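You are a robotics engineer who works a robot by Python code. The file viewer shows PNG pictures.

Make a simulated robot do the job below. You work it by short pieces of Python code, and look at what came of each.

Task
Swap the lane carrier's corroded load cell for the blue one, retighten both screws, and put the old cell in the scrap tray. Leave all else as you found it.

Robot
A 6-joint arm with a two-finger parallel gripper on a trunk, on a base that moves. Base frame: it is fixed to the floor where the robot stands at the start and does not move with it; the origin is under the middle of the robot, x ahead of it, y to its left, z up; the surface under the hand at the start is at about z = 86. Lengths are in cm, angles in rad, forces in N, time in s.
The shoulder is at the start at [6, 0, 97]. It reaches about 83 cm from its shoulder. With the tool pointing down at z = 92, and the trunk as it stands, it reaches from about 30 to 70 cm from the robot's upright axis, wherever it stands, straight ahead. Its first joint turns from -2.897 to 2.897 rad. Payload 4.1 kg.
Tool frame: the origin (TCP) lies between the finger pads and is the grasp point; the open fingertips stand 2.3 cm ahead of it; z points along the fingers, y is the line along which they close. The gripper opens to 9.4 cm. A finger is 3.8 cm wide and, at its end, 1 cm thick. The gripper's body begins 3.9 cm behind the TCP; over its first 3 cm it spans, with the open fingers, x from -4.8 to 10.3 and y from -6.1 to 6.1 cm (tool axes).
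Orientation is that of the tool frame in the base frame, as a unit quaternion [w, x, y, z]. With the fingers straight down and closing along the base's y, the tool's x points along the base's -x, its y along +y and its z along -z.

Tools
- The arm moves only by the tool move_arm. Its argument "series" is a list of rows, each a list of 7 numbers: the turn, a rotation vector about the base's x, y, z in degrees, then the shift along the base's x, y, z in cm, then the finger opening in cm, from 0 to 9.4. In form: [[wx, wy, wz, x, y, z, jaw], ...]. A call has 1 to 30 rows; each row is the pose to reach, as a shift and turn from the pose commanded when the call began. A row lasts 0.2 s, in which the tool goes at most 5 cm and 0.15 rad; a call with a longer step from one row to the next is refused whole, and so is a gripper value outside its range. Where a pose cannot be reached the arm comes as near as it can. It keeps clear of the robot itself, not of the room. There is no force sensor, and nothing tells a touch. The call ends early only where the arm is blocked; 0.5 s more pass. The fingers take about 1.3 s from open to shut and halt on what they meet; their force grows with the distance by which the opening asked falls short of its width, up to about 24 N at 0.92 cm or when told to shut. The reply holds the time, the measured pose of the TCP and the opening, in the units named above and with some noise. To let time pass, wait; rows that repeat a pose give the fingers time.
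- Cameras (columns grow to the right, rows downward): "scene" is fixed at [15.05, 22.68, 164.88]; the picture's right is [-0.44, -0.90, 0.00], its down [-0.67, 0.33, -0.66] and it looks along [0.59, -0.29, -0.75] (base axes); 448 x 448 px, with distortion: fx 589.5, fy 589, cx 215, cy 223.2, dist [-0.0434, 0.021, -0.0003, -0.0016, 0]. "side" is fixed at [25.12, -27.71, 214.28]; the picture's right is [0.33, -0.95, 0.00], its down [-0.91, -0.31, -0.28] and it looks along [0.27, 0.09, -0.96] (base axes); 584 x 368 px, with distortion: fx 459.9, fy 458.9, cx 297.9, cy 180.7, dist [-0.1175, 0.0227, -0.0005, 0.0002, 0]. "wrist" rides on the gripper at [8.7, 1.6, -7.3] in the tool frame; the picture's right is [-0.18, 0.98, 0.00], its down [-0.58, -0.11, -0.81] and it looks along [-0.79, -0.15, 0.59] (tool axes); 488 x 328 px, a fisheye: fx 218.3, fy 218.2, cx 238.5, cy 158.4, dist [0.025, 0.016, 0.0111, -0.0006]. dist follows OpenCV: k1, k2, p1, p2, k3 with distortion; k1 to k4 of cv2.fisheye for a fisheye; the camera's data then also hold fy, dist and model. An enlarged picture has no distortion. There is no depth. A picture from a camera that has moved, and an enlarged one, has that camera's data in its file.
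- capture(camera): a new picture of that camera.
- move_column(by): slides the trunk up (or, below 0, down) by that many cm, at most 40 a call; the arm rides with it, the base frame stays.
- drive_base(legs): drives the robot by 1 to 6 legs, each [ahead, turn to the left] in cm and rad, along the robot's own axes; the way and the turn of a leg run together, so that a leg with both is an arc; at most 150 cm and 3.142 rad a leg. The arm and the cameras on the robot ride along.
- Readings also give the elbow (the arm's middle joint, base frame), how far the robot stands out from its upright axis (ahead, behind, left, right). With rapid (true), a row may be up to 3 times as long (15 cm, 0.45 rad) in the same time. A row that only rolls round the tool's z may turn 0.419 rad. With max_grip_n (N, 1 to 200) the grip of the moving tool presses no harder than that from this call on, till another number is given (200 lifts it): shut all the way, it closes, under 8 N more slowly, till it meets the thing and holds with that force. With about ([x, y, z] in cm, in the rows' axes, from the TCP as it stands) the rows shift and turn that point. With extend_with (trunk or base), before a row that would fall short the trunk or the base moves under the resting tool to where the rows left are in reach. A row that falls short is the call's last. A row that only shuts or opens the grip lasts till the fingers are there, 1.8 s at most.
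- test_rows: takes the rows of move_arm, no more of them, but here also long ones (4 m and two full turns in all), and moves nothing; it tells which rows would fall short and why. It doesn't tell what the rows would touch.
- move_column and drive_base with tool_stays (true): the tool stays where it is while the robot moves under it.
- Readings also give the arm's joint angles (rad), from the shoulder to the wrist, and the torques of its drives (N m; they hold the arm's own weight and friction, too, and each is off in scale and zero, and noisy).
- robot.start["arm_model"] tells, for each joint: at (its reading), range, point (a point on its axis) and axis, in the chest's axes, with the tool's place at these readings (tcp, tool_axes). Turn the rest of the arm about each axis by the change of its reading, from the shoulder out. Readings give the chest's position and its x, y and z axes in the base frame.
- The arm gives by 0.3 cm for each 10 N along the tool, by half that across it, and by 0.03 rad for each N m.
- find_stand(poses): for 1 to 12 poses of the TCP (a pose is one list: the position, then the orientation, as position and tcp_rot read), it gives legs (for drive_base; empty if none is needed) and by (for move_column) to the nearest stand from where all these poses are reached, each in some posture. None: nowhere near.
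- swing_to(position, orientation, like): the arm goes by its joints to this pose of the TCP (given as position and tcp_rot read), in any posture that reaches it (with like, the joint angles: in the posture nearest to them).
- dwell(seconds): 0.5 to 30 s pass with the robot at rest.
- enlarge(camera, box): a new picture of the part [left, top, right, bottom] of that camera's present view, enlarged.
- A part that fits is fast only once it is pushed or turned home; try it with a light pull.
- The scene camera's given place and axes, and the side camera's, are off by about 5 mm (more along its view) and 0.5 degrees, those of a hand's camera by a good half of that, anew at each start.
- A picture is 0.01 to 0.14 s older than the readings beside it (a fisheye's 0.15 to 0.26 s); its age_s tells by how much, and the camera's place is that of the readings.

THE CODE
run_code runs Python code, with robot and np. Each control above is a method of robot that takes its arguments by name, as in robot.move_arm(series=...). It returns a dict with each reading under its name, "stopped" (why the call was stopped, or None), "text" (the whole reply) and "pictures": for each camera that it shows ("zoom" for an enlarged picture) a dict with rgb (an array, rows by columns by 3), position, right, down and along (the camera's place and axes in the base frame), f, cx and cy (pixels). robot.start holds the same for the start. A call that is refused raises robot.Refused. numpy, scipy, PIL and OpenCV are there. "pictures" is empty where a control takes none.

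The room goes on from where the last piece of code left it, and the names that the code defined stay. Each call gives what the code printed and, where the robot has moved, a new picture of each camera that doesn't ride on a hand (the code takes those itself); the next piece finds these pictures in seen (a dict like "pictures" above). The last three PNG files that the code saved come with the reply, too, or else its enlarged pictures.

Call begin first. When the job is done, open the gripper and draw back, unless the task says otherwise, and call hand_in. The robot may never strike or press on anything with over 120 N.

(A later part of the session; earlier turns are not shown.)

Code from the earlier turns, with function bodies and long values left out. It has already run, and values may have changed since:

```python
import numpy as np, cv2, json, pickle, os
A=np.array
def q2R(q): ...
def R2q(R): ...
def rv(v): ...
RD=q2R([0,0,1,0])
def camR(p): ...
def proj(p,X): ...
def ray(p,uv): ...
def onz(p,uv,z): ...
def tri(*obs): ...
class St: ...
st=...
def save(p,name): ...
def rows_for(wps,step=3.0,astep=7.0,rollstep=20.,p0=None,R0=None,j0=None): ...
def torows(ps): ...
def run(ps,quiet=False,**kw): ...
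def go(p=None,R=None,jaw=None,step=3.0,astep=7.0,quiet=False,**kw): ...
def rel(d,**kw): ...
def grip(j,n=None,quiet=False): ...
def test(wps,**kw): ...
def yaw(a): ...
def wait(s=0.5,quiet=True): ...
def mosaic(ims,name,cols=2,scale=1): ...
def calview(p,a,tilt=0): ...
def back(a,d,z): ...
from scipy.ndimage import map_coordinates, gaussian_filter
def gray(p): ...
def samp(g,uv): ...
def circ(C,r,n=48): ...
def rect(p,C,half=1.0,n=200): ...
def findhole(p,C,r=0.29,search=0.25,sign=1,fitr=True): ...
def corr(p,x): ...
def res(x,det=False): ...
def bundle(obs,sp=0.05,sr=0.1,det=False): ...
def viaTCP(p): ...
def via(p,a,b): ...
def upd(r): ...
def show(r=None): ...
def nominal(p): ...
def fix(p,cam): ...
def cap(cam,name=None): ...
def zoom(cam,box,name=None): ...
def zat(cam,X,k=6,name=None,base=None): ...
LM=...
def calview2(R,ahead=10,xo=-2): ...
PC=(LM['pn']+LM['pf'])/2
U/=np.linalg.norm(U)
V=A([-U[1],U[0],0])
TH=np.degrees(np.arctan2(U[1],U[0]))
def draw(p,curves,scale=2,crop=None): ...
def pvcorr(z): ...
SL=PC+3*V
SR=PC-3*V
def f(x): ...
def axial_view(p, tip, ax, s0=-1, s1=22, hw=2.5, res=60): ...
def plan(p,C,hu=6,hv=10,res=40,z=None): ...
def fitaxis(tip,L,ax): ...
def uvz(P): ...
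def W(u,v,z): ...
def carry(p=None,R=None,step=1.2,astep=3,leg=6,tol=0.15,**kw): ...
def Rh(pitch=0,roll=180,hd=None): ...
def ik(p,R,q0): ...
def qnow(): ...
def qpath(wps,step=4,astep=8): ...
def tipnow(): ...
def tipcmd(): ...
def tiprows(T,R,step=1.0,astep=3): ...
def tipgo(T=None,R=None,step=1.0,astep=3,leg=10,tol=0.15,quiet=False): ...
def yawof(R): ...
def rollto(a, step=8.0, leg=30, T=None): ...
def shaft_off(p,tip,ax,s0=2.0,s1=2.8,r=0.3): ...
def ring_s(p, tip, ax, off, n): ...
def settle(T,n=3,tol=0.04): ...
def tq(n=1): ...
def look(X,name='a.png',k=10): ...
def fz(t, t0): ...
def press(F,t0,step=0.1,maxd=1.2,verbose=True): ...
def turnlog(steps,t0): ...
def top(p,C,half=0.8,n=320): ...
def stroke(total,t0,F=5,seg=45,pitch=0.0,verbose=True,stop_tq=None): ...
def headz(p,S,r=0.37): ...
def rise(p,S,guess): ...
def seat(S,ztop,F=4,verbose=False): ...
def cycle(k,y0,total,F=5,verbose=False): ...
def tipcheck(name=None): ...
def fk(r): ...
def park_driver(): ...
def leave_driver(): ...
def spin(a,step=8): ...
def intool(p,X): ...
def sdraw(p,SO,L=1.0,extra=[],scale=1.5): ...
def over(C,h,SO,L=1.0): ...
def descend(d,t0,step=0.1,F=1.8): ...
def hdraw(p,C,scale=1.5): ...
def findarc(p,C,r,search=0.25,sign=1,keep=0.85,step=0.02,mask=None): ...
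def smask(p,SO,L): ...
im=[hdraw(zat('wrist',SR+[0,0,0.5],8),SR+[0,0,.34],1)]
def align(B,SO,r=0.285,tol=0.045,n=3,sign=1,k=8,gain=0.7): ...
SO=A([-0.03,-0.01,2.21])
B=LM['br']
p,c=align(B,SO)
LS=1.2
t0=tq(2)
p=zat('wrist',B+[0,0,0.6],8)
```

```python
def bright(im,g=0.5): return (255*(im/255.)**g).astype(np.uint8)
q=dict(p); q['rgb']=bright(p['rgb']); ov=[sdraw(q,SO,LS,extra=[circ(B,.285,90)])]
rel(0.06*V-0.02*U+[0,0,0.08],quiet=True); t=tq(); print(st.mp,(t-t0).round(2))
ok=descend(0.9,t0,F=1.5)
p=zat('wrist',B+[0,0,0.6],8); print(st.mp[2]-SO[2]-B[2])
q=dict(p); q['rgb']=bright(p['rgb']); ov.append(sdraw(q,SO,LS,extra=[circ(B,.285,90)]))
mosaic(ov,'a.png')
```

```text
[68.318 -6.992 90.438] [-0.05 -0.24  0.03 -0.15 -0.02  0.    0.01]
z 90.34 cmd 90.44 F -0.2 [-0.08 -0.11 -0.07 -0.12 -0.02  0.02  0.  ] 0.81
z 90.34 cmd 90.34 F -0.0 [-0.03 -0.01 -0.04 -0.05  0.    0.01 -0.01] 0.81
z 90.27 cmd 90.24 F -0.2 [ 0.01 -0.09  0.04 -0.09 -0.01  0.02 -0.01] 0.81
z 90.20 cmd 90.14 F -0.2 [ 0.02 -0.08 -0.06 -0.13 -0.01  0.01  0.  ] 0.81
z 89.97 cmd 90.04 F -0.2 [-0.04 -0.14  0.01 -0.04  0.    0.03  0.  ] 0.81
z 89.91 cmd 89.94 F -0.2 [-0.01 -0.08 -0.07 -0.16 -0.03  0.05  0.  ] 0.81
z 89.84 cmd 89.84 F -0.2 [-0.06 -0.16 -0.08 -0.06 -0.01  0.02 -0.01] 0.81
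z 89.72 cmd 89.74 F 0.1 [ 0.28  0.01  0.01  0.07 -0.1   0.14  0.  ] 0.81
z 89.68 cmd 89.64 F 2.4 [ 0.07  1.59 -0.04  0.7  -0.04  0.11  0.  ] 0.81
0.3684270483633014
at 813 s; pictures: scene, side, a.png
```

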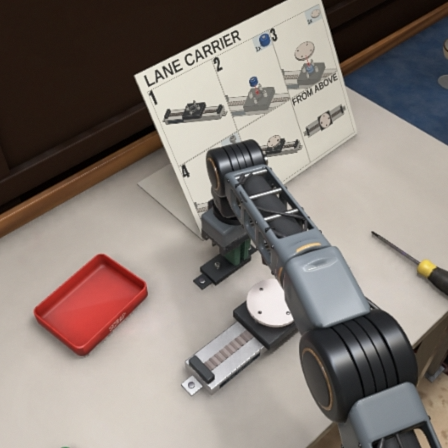

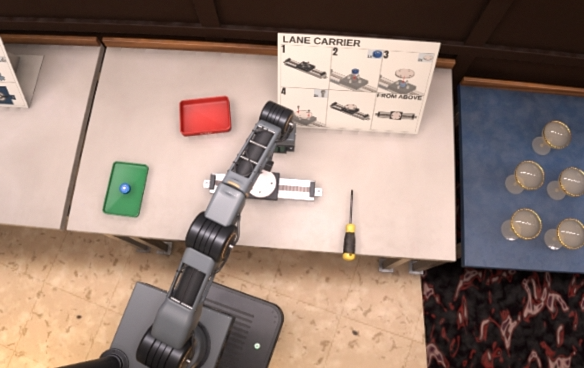

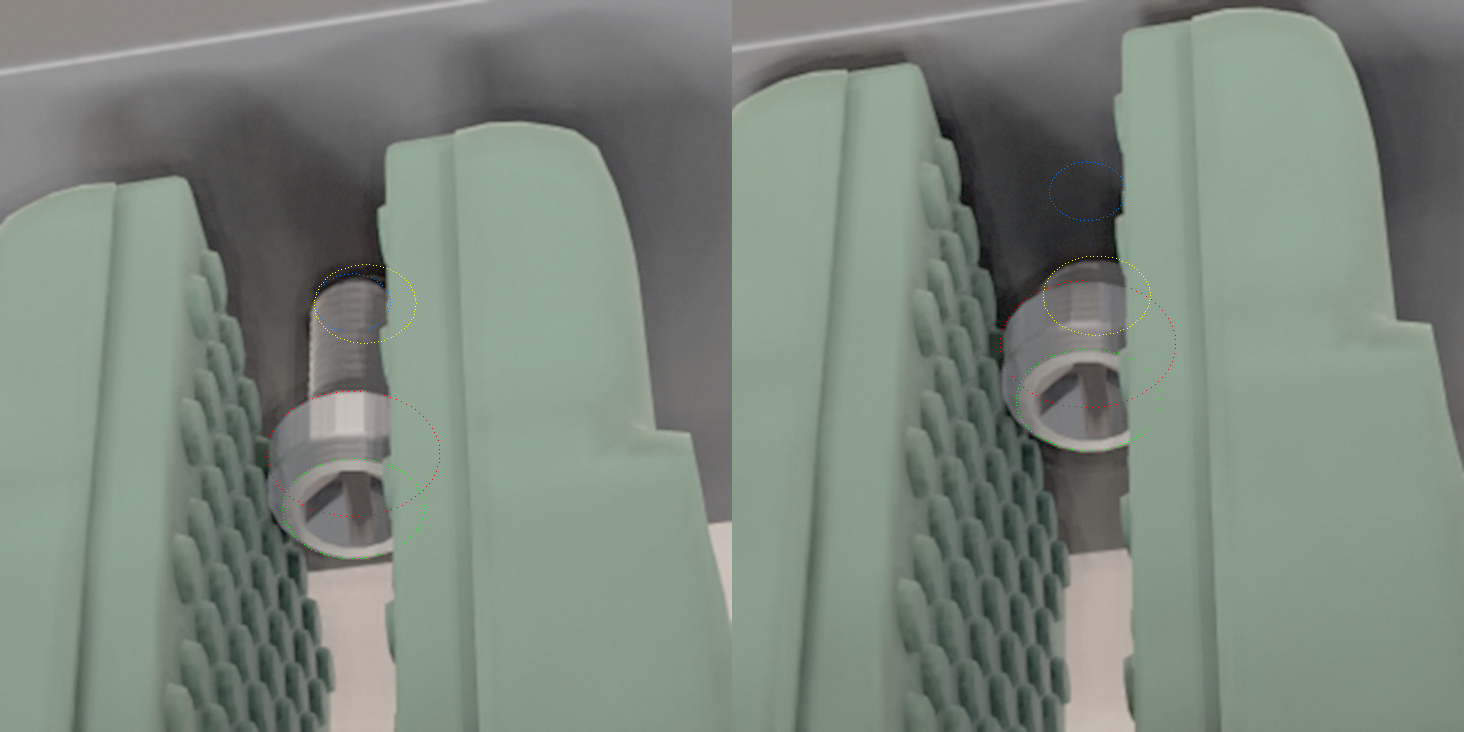

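```python
rel([0,0,0.06],quiet=True); grip(2.2,quiet=True); rel([0,0,2.5],step=0.8,quiet=True); wait()
p=zat('wrist',(LM['bl']+LM['br'])/2+[0,0,0.3],4)
rel([0,0,4.5],step=1.5,quiet=True)
go([PC[0]+0.08,PC[1]+0.02,97.5],jaw=9.4,step=2,quiet=True); wait(1.0)
pa=zat('wrist',PC,3)
for k,X in (('pn',LM['pn']),('pf',LM['pf']),('SL',SL),('SR',SR)):
    c,s=findarc(pa,X,0.285,search=0.15); print(k,(c-X).round(3),round(s,2))
go([PC[0]+0.08,PC[1]+0.02,94.8],step=1,quiet=True)
go([PC[0]+0.08,PC[1]+0.02,93.6],step=0.4,quiet=True); t0=tq(2); show()
pb=zat('wrist',PC,2.2)
mosaic([p,pa,pb],'a.png',cols=3)
```

```text
pn [ 0.066 -0.05   0.   ] 0.69
pf [ 0.11 -0.05  0.  ] 0.44
SL [ 0.082 -0.03   0.   ] 0.42
SR [ 0.082 -0.058  0.   ] 0.36
t 823.0 fk [54.84 -6.58 93.6 ] err [-0.1  -0.03 -0.  ] rerr [-0.12 -0.13  0.33] open 9.4 stop None | tq [-1.19, -15.68, -0.7, -7.43, -0.05, 0.16, -0.14]
at 823 s; pictures: scene, side, a.png
```

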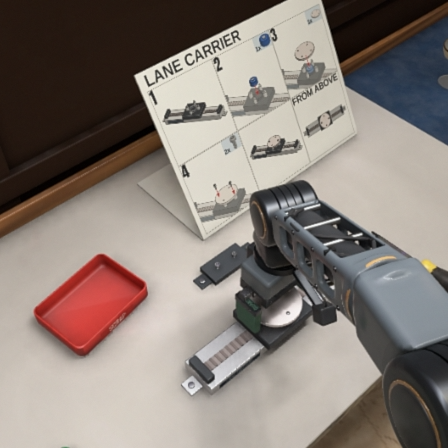

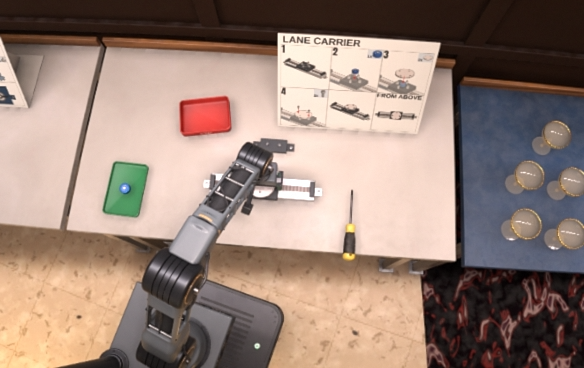

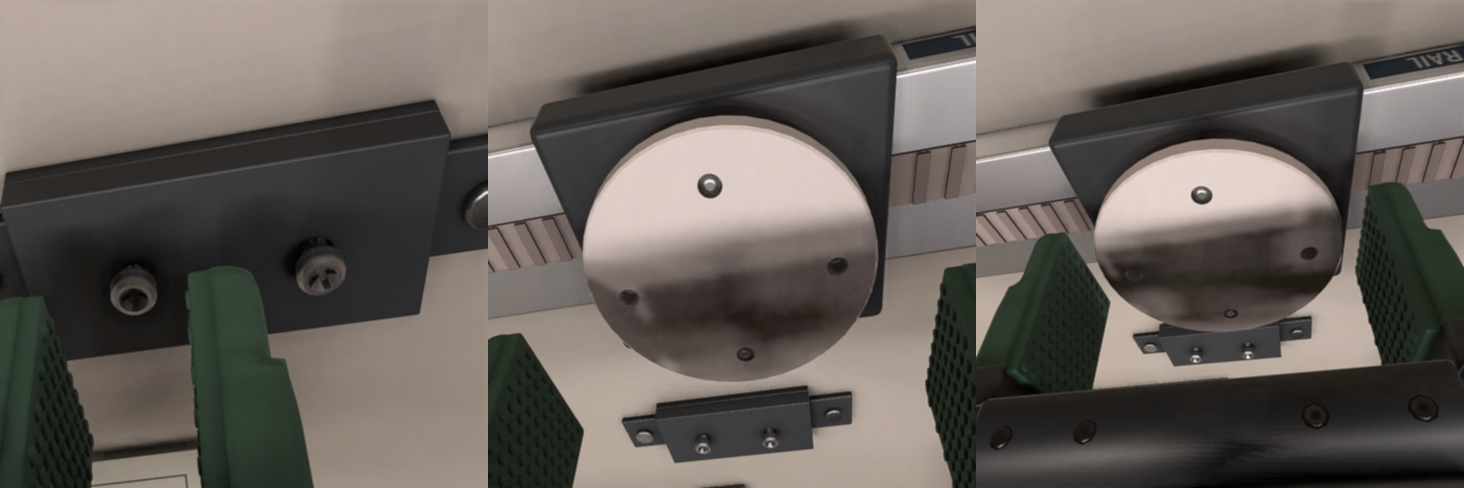

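```python
rel([0.03,0,-0.08],quiet=True)
grip(0,n=7,quiet=True); wait(); grip(0,n=20,quiet=True); t=tq(); show(); print((t-t0).round(2))
PG=dict(p=st.p.copy(),mp=st.mp.copy(),mR=st.mR); PG['im']=zat('wrist',PC,2.6)
for i in range(7):
    rel([0,0,0.12],quiet=True); t=tq(); print(st.mp.round(2),'F %.1f'%fz(t,t0),(t-t0).round(2),st.r['opening'])
    if fz(t,t0)<-4: break
pb=zat('wrist',PC+[0,0,0.8],2.6)
mosaic([PG['im'],pb],'a.png')
```

```text
t 826.6 fk [54.81 -6.57 93.54] err [-0.17 -0.03  0.02] rerr [-0.14 -0.3   0.33] open 8.1 stop None | tq [-1.27, -15.49, -0.79, -7.41, -0.01, 0.17, -0.14]
[-0.06  0.36 -0.1   0.08  0.05  0.01  0.01]
[54.83 -6.57 93.63] F -0.2 [-0.01 -0.08 -0.04 -0.04  0.01 -0.01  0.01] 8.1
[54.85 -6.48 93.79] F 0.1 [-0.05  0.08 -0.01  0.04  0.   -0.03  0.01] 8.1
[54.84 -6.48 93.96] F 0.1 [ 0.    0.11 -0.02 -0.03  0.02 -0.02  0.01] 8.1
[54.81 -6.47 93.96] F 0.1 [ 0.03  0.1  -0.12 -0.03  0.01 -0.02 -0.  ] 8.1
[54.85 -6.48 94.07] F -0.1 [ 0.02 -0.   -0.17 -0.07  0.02  0.    0.01] 8.1
[54.93 -6.59 94.24] F -0.2 [-0.04 -0.09 -0.02 -0.04  0.01  0.01  0.01] 8.1
[54.91 -6.59 94.28] F -0.1 [ 0.    0.02  0.01 -0.11  0.01  0.    0.01] 8.1
at 834 s; pictures: scene, side, a.png
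```

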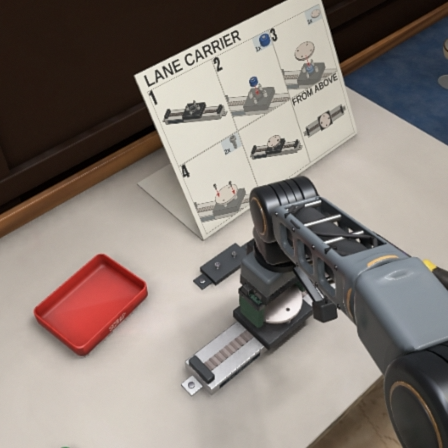

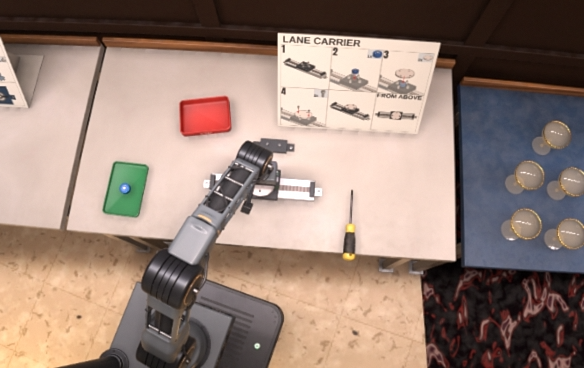

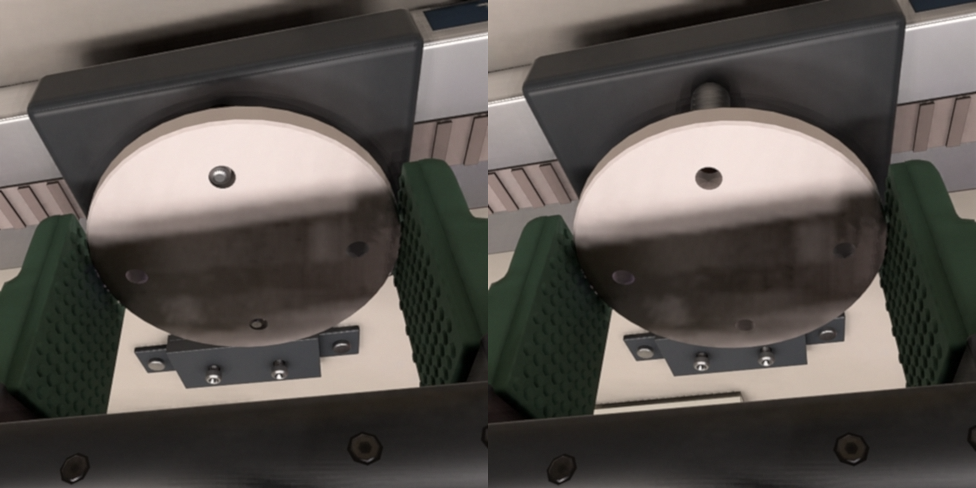

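```python
rel([0,0,1.0],step=0.4,quiet=True)
PP=W(26,40,88.4)
carry(W(22,38,95.2),step=1.0); carry(W(26,40,91.5),step=0.8); carry(W(26,40,88.9),step=0.6)
t0=tq(2); descend(0.6,t0,F=1.0)
pb=zat('wrist',st.mp-[0,0,1.7],2.6)
rel([0,0,0.06],quiet=True)
grip(9.4); PP=st.p.copy(); rel([0,0,7],step=1.5,quiet=True)
go([PC[0]-1,PC[1],99],step=2,quiet=True); wait()
c1=zat('wrist',PC-[0,0,1],4); c2=zat('scene',W(26,40,86.3),6)
mosaic([pb,c1,c2],'a.png',cols=3)
```

```text
t 838.7 fk [56.39  6.6  95.1 ] err [-0.17 -0.03 -0.1 ] rerr [-0.13 -0.23  0.35] open 8.1 stop None | tq [-0.82, -16.83, -0.81, -7.43, 0.04, 0.05, -0.17]
t 841.0 fk [59.84  9.65 91.43] err [-0.09  0.08 -0.07] rerr [-0.12 -0.24  0.35] open 8.1 stop None | tq [-1.63, -17.94, -0.76, -8.03, 0.01, 0.14, -0.1]
t 842.4 fk [59.78  9.64 88.82] err [-0.15  0.08 -0.08] rerr [-0.12 -0.22  0.36] open 8.1 stop None | tq [-0.9, -18.51, -0.75, -7.87, 0.0, 0.16, -0.17]
z 88.78 cmd 88.80 F -0.1 [-0.13  0.02  0.02 -0.09  0.01  0.01  0.01] 8.1
z 88.60 cmd 88.70 F -0.0 [-0.03 -0.01  0.02  0.    0.    0.   -0.02] 8.1
z 88.60 cmd 88.60 F 0.1 [0.   0.09 0.06 0.   0.   0.   0.01] 8.1
z 88.40 cmd 88.50 F 0.0 [ 0.01  0.04  0.03 -0.01  0.01 -0.01  0.01] 8.1
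z 88.40 cmd 88.40 F 0.2 [ 0.04  0.09  0.04  0.09 -0.01  0.01  0.01] 8.1
z 88.29 cmd 88.30 F -0.1 [ 0.02 -0.04  0.09 -0.04  0.01  0.01  0.01] 8.1
t 850.1 fk [59.82  9.64 88.27] err [-0.1   0.07 -0.09] rerr [0.12 0.16 0.43] open 9.41 stop None | tq [-1.21, -18.65, -0.74, -7.37, -0.05, 0.16, -0.16]
at 854 s; pictures: scene, side, a.png
```

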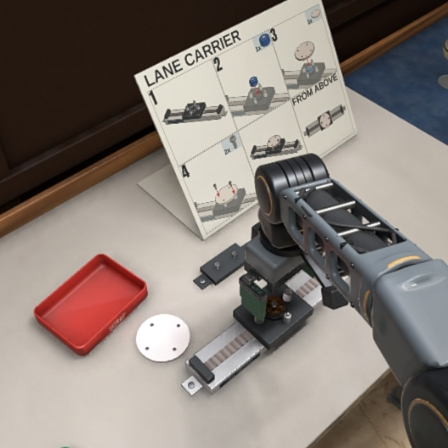

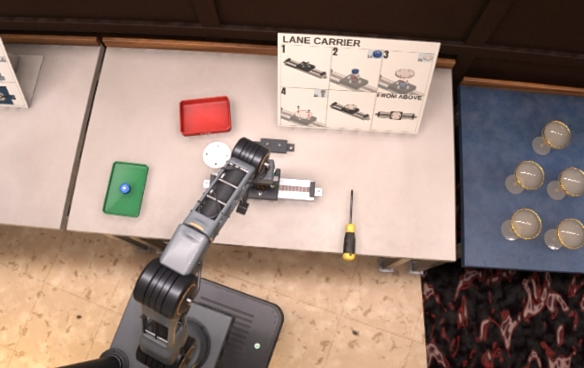

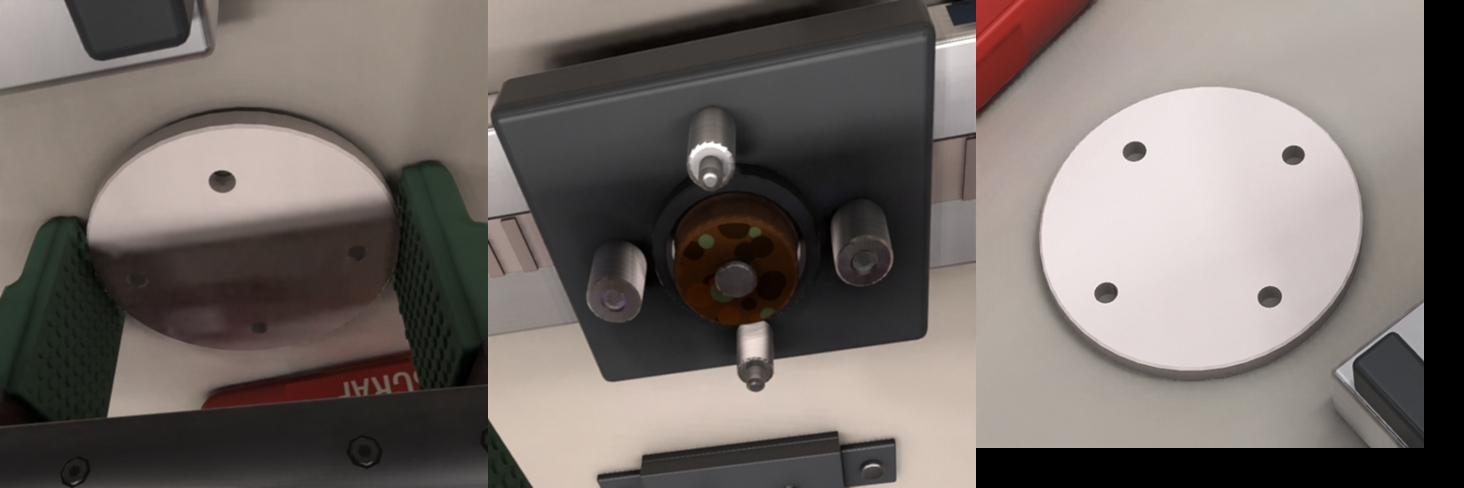

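```python
cv=[c1]
R=rv([0,0,TH])*rv([0,20,0])*RD
go(PC-R.apply([-1,0,8]),R,quiet=True); wait(); cv.append(zat('wrist',PC-[0,0,1],4.5))
R=rv([0,0,TH+45])*rv([0,-20,0])*RD
go(PC-R.apply([-2,0,8]),R,quiet=True); wait(); cv.append(zat('wrist',PC-[0,0,1],4.5))
go([50,-18,104],yaw(TH),quiet=True); wait(); st.yaw=TH
cv.append(zat('scene',PC-[0,0,1],7)); cv.append(zat('side',PC-[0,0,1],8)); 
def zc(P,z): return A([P[0],P[1],z])
def model(p,zt=91.2,rc=1.45,zb=90.0):
    cs=[circ(zc(PC,zt),rc,120),np.vstack([circ(zc(S,91.4),.65,60) for S in(SL,SR)]),np.vstack([circ(zc(LM[k],91.4),.5,60) for k in('pn','pf')]),np.vstack([circ(zc(S,zb),.65,60) for S in(SL,SR)]),circ(zc(PC,91.4),.45,60)]
    q=dict(p); q['rgb']=bright(p['rgb'],0.7); return draw(q,cs,scale=1.5)
mosaic([model(p) for p in cv[:4]],'a.png')
```

```text
at 861 s; pictures: scene, side, a.png
```

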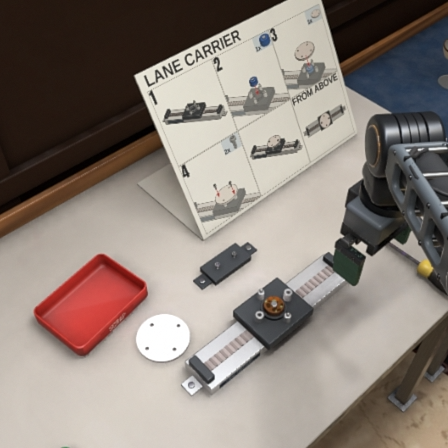

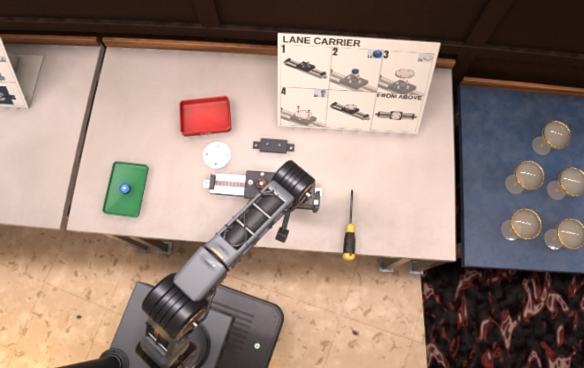

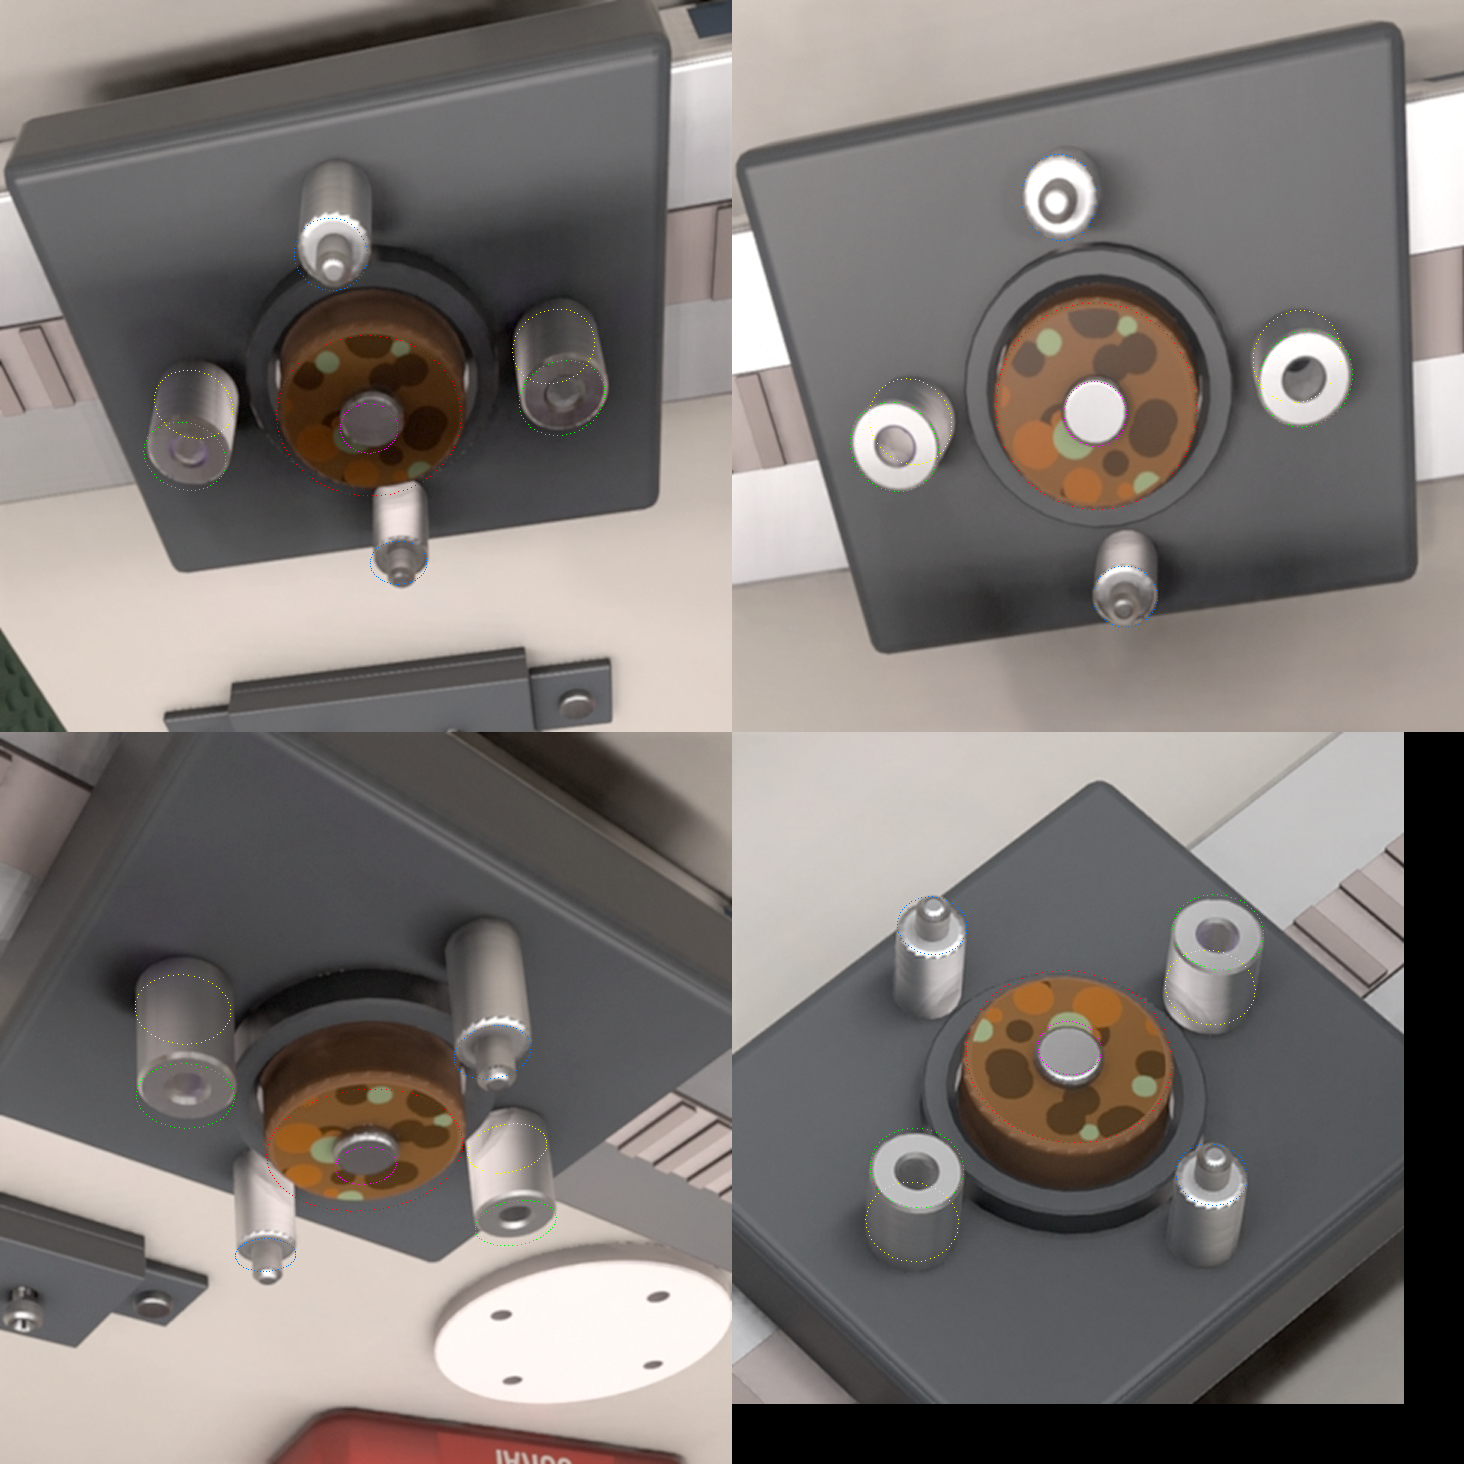

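```python
HC=TH+45; RC=Rh(45,180,HC); K=A([-1.9,0,2.32])
def atK(P,R=None): return A(P,float)-(R or RC).apply(K)
spin(HC-180)
qpath([(atK(zc(PC,96)),RC),(atK(zc(PC,90.4)),RC),(atK([70,17,96]),RC),(atK([70,17,87]),RC),(atK([42,31.7,96]),RC),(atK([42,31.7,87]),RC)])
go(atK(zc(PC,97)),RC,jaw=3.9,astep=5,quiet=True)
go(atK(zc(PC,92.4)),step=1.2,quiet=True); wait(quiet=False)
def Know(): return st.mp+st.mR.apply(K)
def fing(open_):
    o=[]
    for sy in(-1,1):
        for yy in (open_/2,):
            o+= [st.mp+st.mR.apply([x,sy*yy,2.32]) for x in np.arange(-1.9,1.9,0.05)]+[st.mp+st.mR.apply([-1.9,sy*yy,z]) for z in np.arange(-1,2.32,0.05)]
    return A(o)
a=zat('wrist',PC-[0,0,0.5],4.5); b=zat('scene',PC+[0,0,0],7)
mosaic([draw(p,[fing(3.9),circ(zc(PC,91.1),1.5,120)],scale=1.5) for p in (a,b)],'a.png'); print(Know()-PC)
```

```text
[0.391 0.372 1.707 0.887 1.127 1.281] cost 2.2e-19
[0.391 0.453 1.769 0.948 1.04  1.152] cost 1.1e-22
[-0.105  0.774  1.059  0.781  0.942  1.849] cost 1.4e-30
[-0.105  0.868  1.168  0.908  0.807  1.651] cost 2.2e-20
[-0.612  0.089  2.088  0.939  0.372  1.924] cost 1.1e-30
[-0.612  0.269  2.178  1.712  0.301  1.111] cost 3.6e-30
min [-0.612  0.089  1.059  0.134  0.301  1.111] max [0.4   0.868 2.178 1.712 1.314 1.924] maxstep [0.083 0.113 0.172 0.289 0.06  0.302]
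t 869.5 fk [54.58 -6.88 95.24] err [-0.14 -0.06 -0.15] rerr [ 0.   -0.19 -0.1 ] open 3.88 stop None | tq [-1.24, -14.65, -0.86, -7.22, 0.58, 0.48, -0.14]
[-0.13  -0.061  0.35 ]
at 870 s; pictures: scene, side, a.png
```

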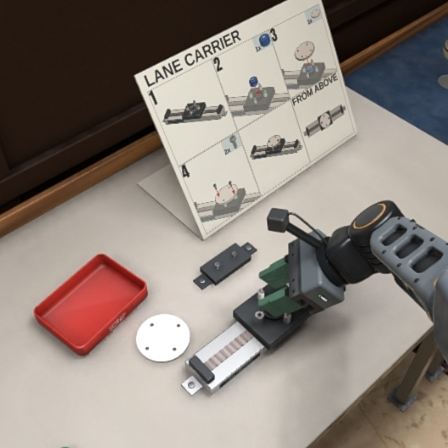

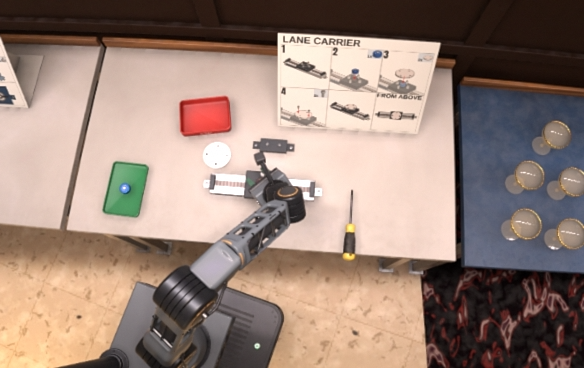

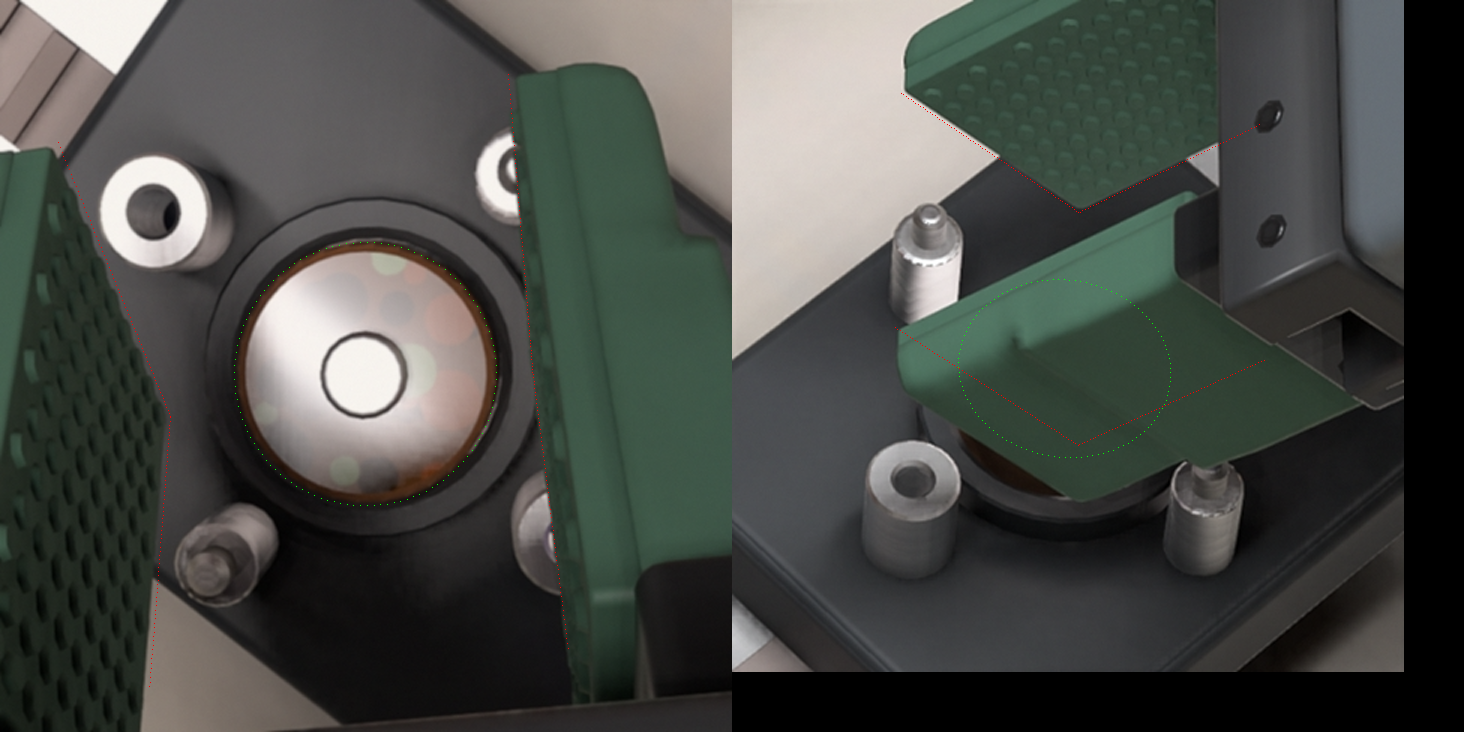

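```python
st.p=st.p+A([-0.11,-0.02,-0.07])
go(atK(zc(PC,91.9)),step=0.4,quiet=True); t0=tq(2)
ok=descend(1.5,t0,step=0.25,F=1.5); print(Know()-PC)
im=[zat('scene',PC,7)]
if ok:
    grip(0,n=6,quiet=True); wait(); grip(0,n=15,quiet=True); t=tq(); show(); CG=dict(K=Know(),p=st.p.copy()); print(CG)
    im.append(zat('wrist',PC-[0,0,0.8],4.5)); CG['im']=im[-1]
    for i in range(4):
        rel([0,0,0.2],quiet=True); t=tq(); print(st.mp.round(2),'F %.1f'%fz(t,t0),(t-t0).round(2),st.r['opening'])
        if fz(t,t0)<-4: break
    im.append(zat('wrist',Know()+[0,0,0.7],4.5))
mosaic(im,'a.png',cols=3)
```

```text
z 94.55 cmd 94.63 F 0.2 [ 0.01  0.19  0.06 -0.08  0.01 -0.01 -0.01] 3.88
z 94.38 cmd 94.38 F -0.4 [-0.03 -0.22  0.08 -0.09 -0.02  0.   -0.01] 3.88
z 94.20 cmd 94.13 F 0.3 [ 0.03  0.21 -0.07 -0.03 -0.03  0.01 -0.01] 3.88
z 93.88 cmd 93.88 F -0.1 [-0.07 -0.06 -0.05 -0.04 -0.02  0.04 -0.01] 3.88
z 93.63 cmd 93.63 F -0.1 [-0.03 -0.04  0.05  0.   -0.02  0.03  0.01] 3.88
z 93.45 cmd 93.38 F 0.2 [-0.02  0.12  0.05  0.04 -0.02  0.03 -0.01] 3.88
[ 0.023  0.044 -1.434]
t 880.2 fk [54.7  -6.75 93.38] err [-0.01  0.07 -0.  ] rerr [ 0.14 -0.07  0.3 ] open 2.89 stop None | tq [-1.25, -14.82, -0.76, -6.93, 0.55, 0.51, -0.16]
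{'K': array([54.856, -6.488, 90.398]), 'p': array([54.716, -6.819, 93.384])}
[54.75 -6.77 93.63] F -0.3 [-0.04 -0.14 -0.07 -0.08  0.02  0.05 -0.01] 2.89
[54.74 -6.77 93.79] F -0.3 [ 0.04 -0.14 -0.02 -0.07  0.05  0.04 -0.01] 2.89
[54.72 -6.77 93.93] F -0.1 [-0.05 -0.02  0.07 -0.07  0.04  0.05 -0.01] 2.89
[54.67 -6.84 94.08] F -0.0 [-0.05  0.04 -0.02 -0.09  0.03  0.03 -0.01] 2.89
at 884 s; pictures: scene, side, a.png
```

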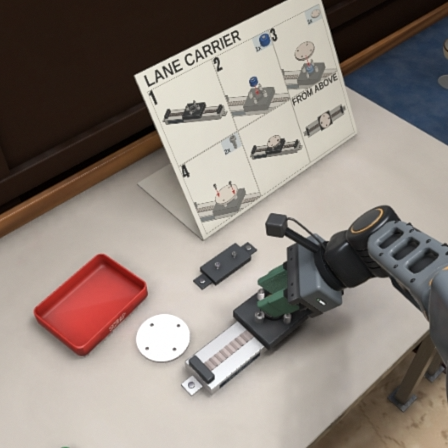

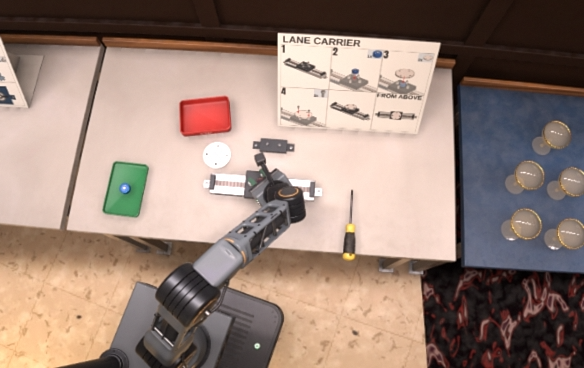

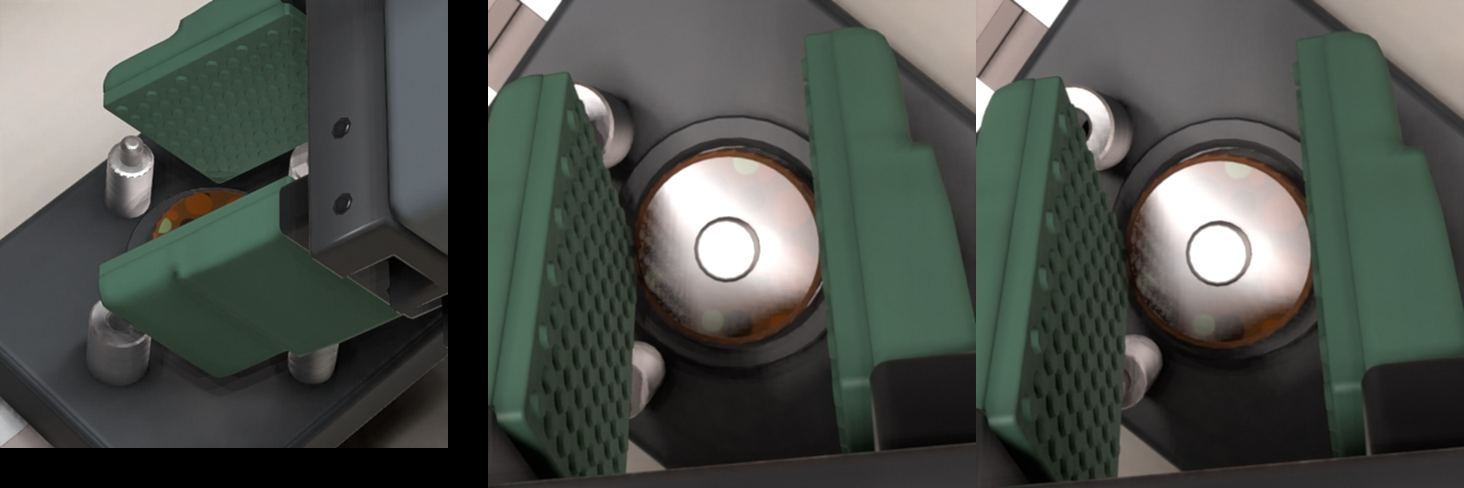

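```python
rel([0,0,2.4],step=0.5)
a=zat('scene',[69.5,17.5,87.5],3.3); b=zat('side',[69.5,17.5,87.5],5); c=zat('side',[42,31.7,87],5)
mosaic([a,b,c],'a.png',cols=3)
```

```text
t 885.7 fk [54.74 -6.88 96.61] err [ 0.02 -0.06  0.02] rerr [ 0.01 -0.22  0.23] open 2.89 stop None | tq [-1.15, -14.89, -0.8, -7.17, 0.67, 0.48, -0.14]
at 886 s; pictures: scene, side, a.png
```

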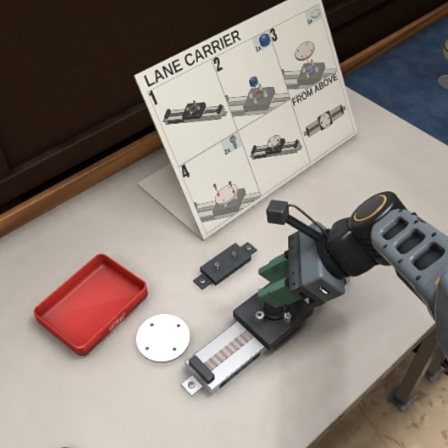

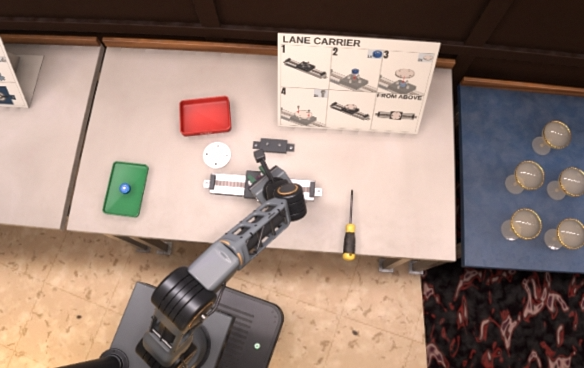

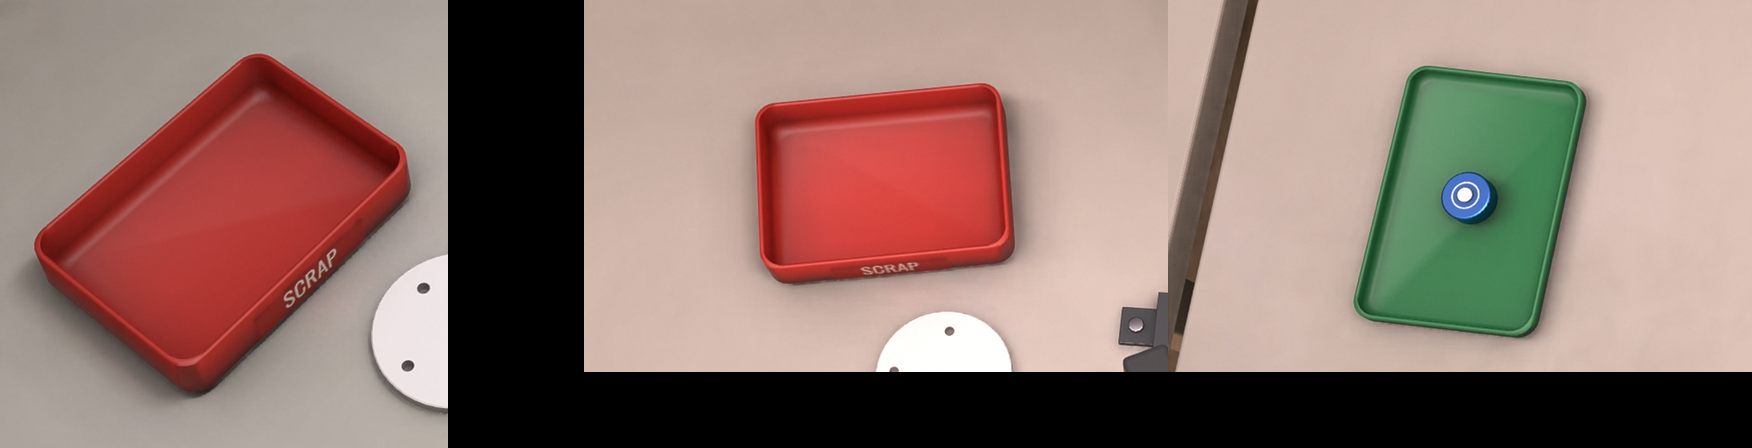

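```python
cs=[]
for u1,u2 in [((258,55),(995,87)),((402,160),(1002,241)),((187,365),(765,262)),((37,243),(760,108))]:
    X,e=tri((a,u1),(b,(u2[0]-584,u2[1]))); print(X,e); cs.append(X)
TC=np.mean(cs,0); print(TC)
print('blue',onz(c,(1464.5-1168,194.5),87.7),[onz(c,(u-1168,v),87.2) for u,v in[(1412,69),(1582,86),(1532,331),(1356,315)]])
print(RC.apply(A([-4.8,0,-3.9])-K),RC.apply(A([-4.8,6.1,-3.9])-K),RC.apply(A([-4.8,-6.1,-3.9])-K))
```

```text
[77.615 12.907 88.64 ] [0.078, 0.078]
[68.314  8.823 88.624] [0.02, 0.02]
[62.217 21.549 88.976] [0.129, 0.129]
[71.441 25.802 88.992] [0.121, 0.121]
[69.897 17.27  88.808]
blue [41.374 31.187 87.7  ] [array([47.662, 37.879, 87.2  ]), array([50.061, 27.557, 87.2  ]), array([35.101, 24.051, 87.2  ]), array([32.575, 34.345, 87.2  ])]
[-3.262 -5.563  2.348] [ 2.    -8.649  2.348] [-8.524 -2.477  2.348]
at 886 s; pictures: none, as the robot has not moved
```

```python
R2=Rh(53,180,HC)
carry(atK([TC[0]-0.3,TC[1]-0.3,93.3],R2),R2,step=1.2)
carry(atK([TC[0]-0.3,TC[1]-0.3,88.0],R2),step=0.8)
t0=tq(2); descend(1.35,t0,step=0.15,F=1.0); print(Know())
a=zat('scene',Know(),3.3); b=zat('wrist',Know(),3)
mosaic([a,b],'a.png')
```

```text
t 892.2 fk [69.73 17.16 96.38] err [0.08 0.08 0.09] rerr [-0.17  0.14  0.07] open 2.89 stop None | tq [-1.64, -20.52, -0.72, -8.65, 0.54, -0.15, -0.12]
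t 894.2 fk [69.75 17.03 90.93] err [ 0.09 -0.04 -0.06] rerr [-0.17 -0.02  0.05] open 2.89 stop None | tq [-1.21, -21.18, -0.8, -8.04, 0.5, -0.2, -0.17]
z 90.91 cmd 90.85 F -0.0 [ 0.03  0.   -0.02 -0.06 -0.   -0.01 -0.01] 2.89
z 90.69 cmd 90.70 F 0.3 [-0.04  0.29  0.12  0.01 -0.   -0.01 -0.01] 2.89
z 90.45 cmd 90.55 F 0.1 [ 0.04  0.11  0.03  0.03  0.01 -0.01  0.01] 2.89
z 90.37 cmd 90.40 F 0.3 [ 0.06  0.15  0.13  0.12 -0.   -0.03 -0.01] 2.89
z 90.25 cmd 90.25 F 0.2 [-0.01  0.13  0.05  0.01 -0.01 -0.02 -0.01] 2.89
z 90.23 cmd 90.10 F 3.0 [ 0.04  1.94 -0.01  1.3  -0.21  0.16 -0.02] 2.89
[69.628 16.966 87.233]
at 901 s; pictures: scene, side, a.png
```

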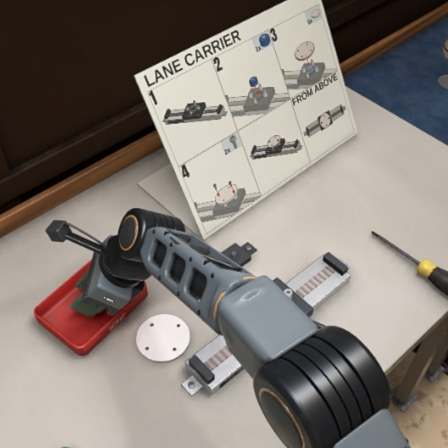

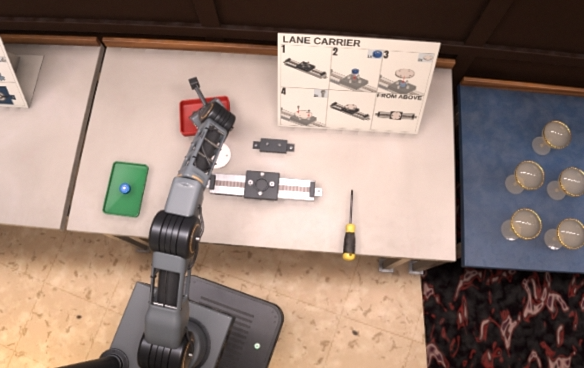

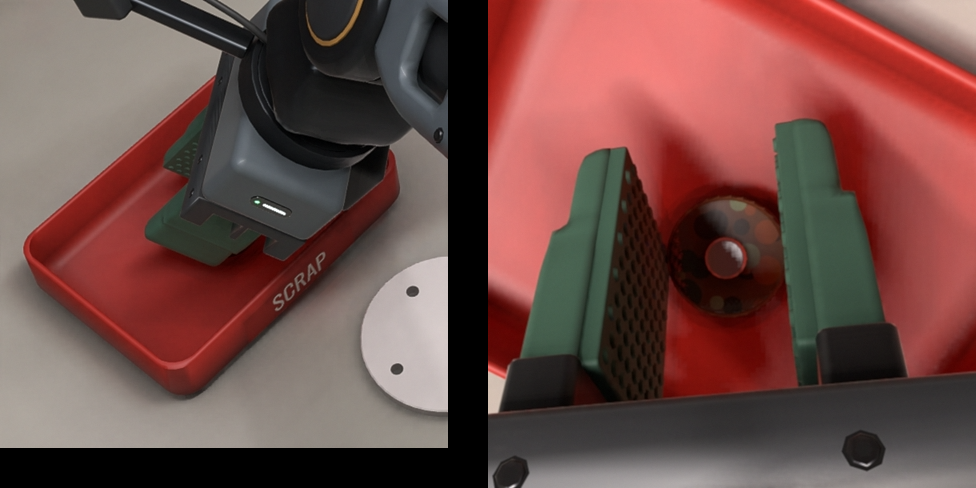

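```python
rel([0,0,0.08],quiet=True); grip(4.2,quiet=True); rel([0,0,8],step=1.5,quiet=True)
R3=Rh(45,180,100); BL=A([41.4,31.2,87.5])
qpath([(atK(zc(BL,95),R3),R3),(atK(zc(BL,86.8),R3),R3)])
go(atK(zc(BL,95),R3),R3,step=2.5,astep=5,quiet=True)
go(atK(zc(BL,89.5),R3),step=1.5,quiet=True); wait(quiet=False)
a=zat('scene',TC,3.3); b=zat('wrist',BL,5)
cb,_=tri((b,(244,244)),(c,(1464.5-1168,194.5))); print(cb)
mosaic([a,b],'a.png')
```

```text
[-0.46   0.274  1.88   0.954  0.982  1.3  ] cost 1.3e-19
[-0.46   0.419  1.953  1.096  0.868  1.066] cost 9.7e-23
min [-0.46   0.274  1.157  0.66   0.868  1.066] max [-0.161  0.706  1.953  1.096  0.982  1.882] maxstep [0.059 0.088 0.153 0.06  0.042 0.113]
t 908.4 fk [41.48 30.86 92.55] err [ 0.03 -0.04  0.07] rerr [ 0.2  -0.19 -0.16] open 4.22 stop None | tq [-1.06, -13.76, -0.75, -6.89, 0.5, 0.51, -0.13]
[41.423 31.309 87.425]
at 908 s; pictures: scene, side, a.png
```

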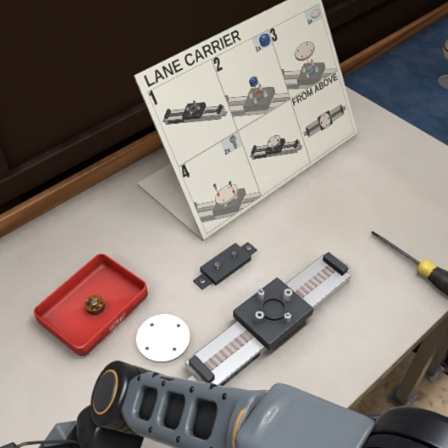

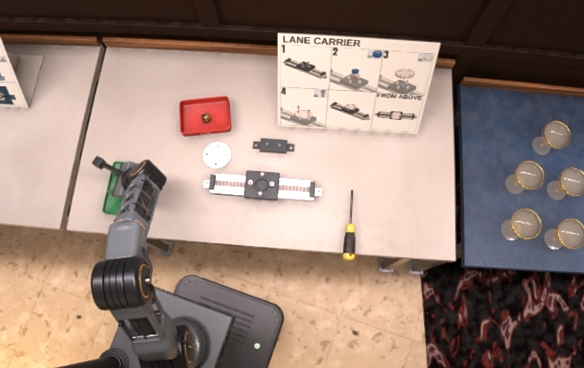

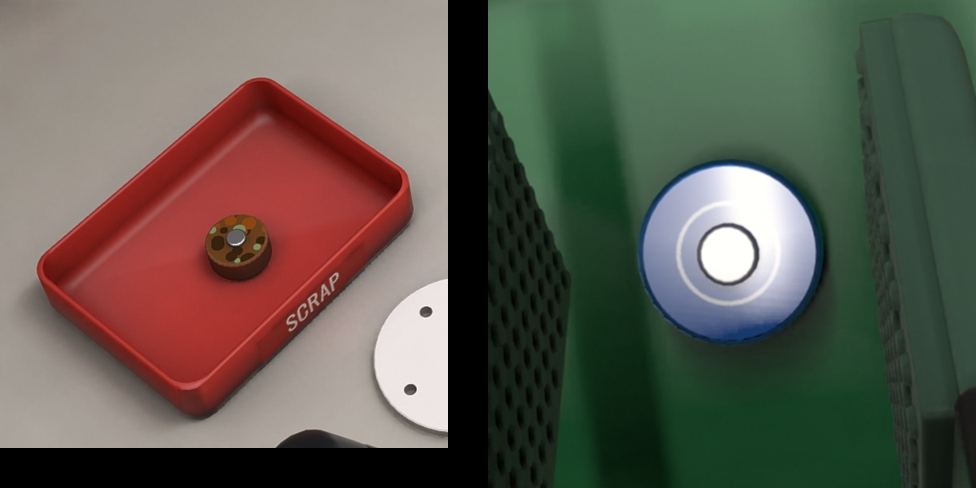

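```python
cb,e=tri((b,(240,254)),(c,(1464.5-1168,194.5))); print(cb,e)
# apparent size against the old cell's known top (z 91.1)
def rim(p,C,r0=1.48):
    c_,r_,s_=findhole(p,C,r=r0,search=0.12,sign=1); return c_,r_,s_
print('old',rim(cv[1],zc(PC,91.1)), rim(cv[3],zc(PC,91.1)))
for z in (87.3,87.5,87.7): print(z,rim(b,onz(b,(243,252),z)))
go(atK(zc(BL,91),R3)-A([0,9,0]),step=1.5,quiet=True); wait(); b2=zat('wrist',BL,8)
mosaic([draw(b2,[circ(zc(cb,z),0.45,60) for z in (87.5,87.7,87.9)],scale=1.5)],'a.png',cols=1)
```

```text
[41.388 31.168 87.727] [0.019, 0.019]
old (array([55.01 , -6.664, 91.1  ]), np.float64(1.4604894507155037), np.float64(0.024816807449971126)) (array([55.   , -6.547, 91.1  ]), np.float64(1.4848161079727058), np.float64(0.07700723188698207))
87.3 (array([41.538, 31.197, 87.3  ]), np.float64(1.4754429847039994), np.float64(0.056754751766836975))
87.5 (array([41.393, 31.177, 87.5  ]), np.float64(1.483529733910307), np.float64(0.20562493581419897))
87.7 (array([41.41 , 31.191, 87.7  ]), np.float64(1.466041031629763), np.float64(0.20419218208560744))
at 911 s; pictures: scene, side, a.png
```

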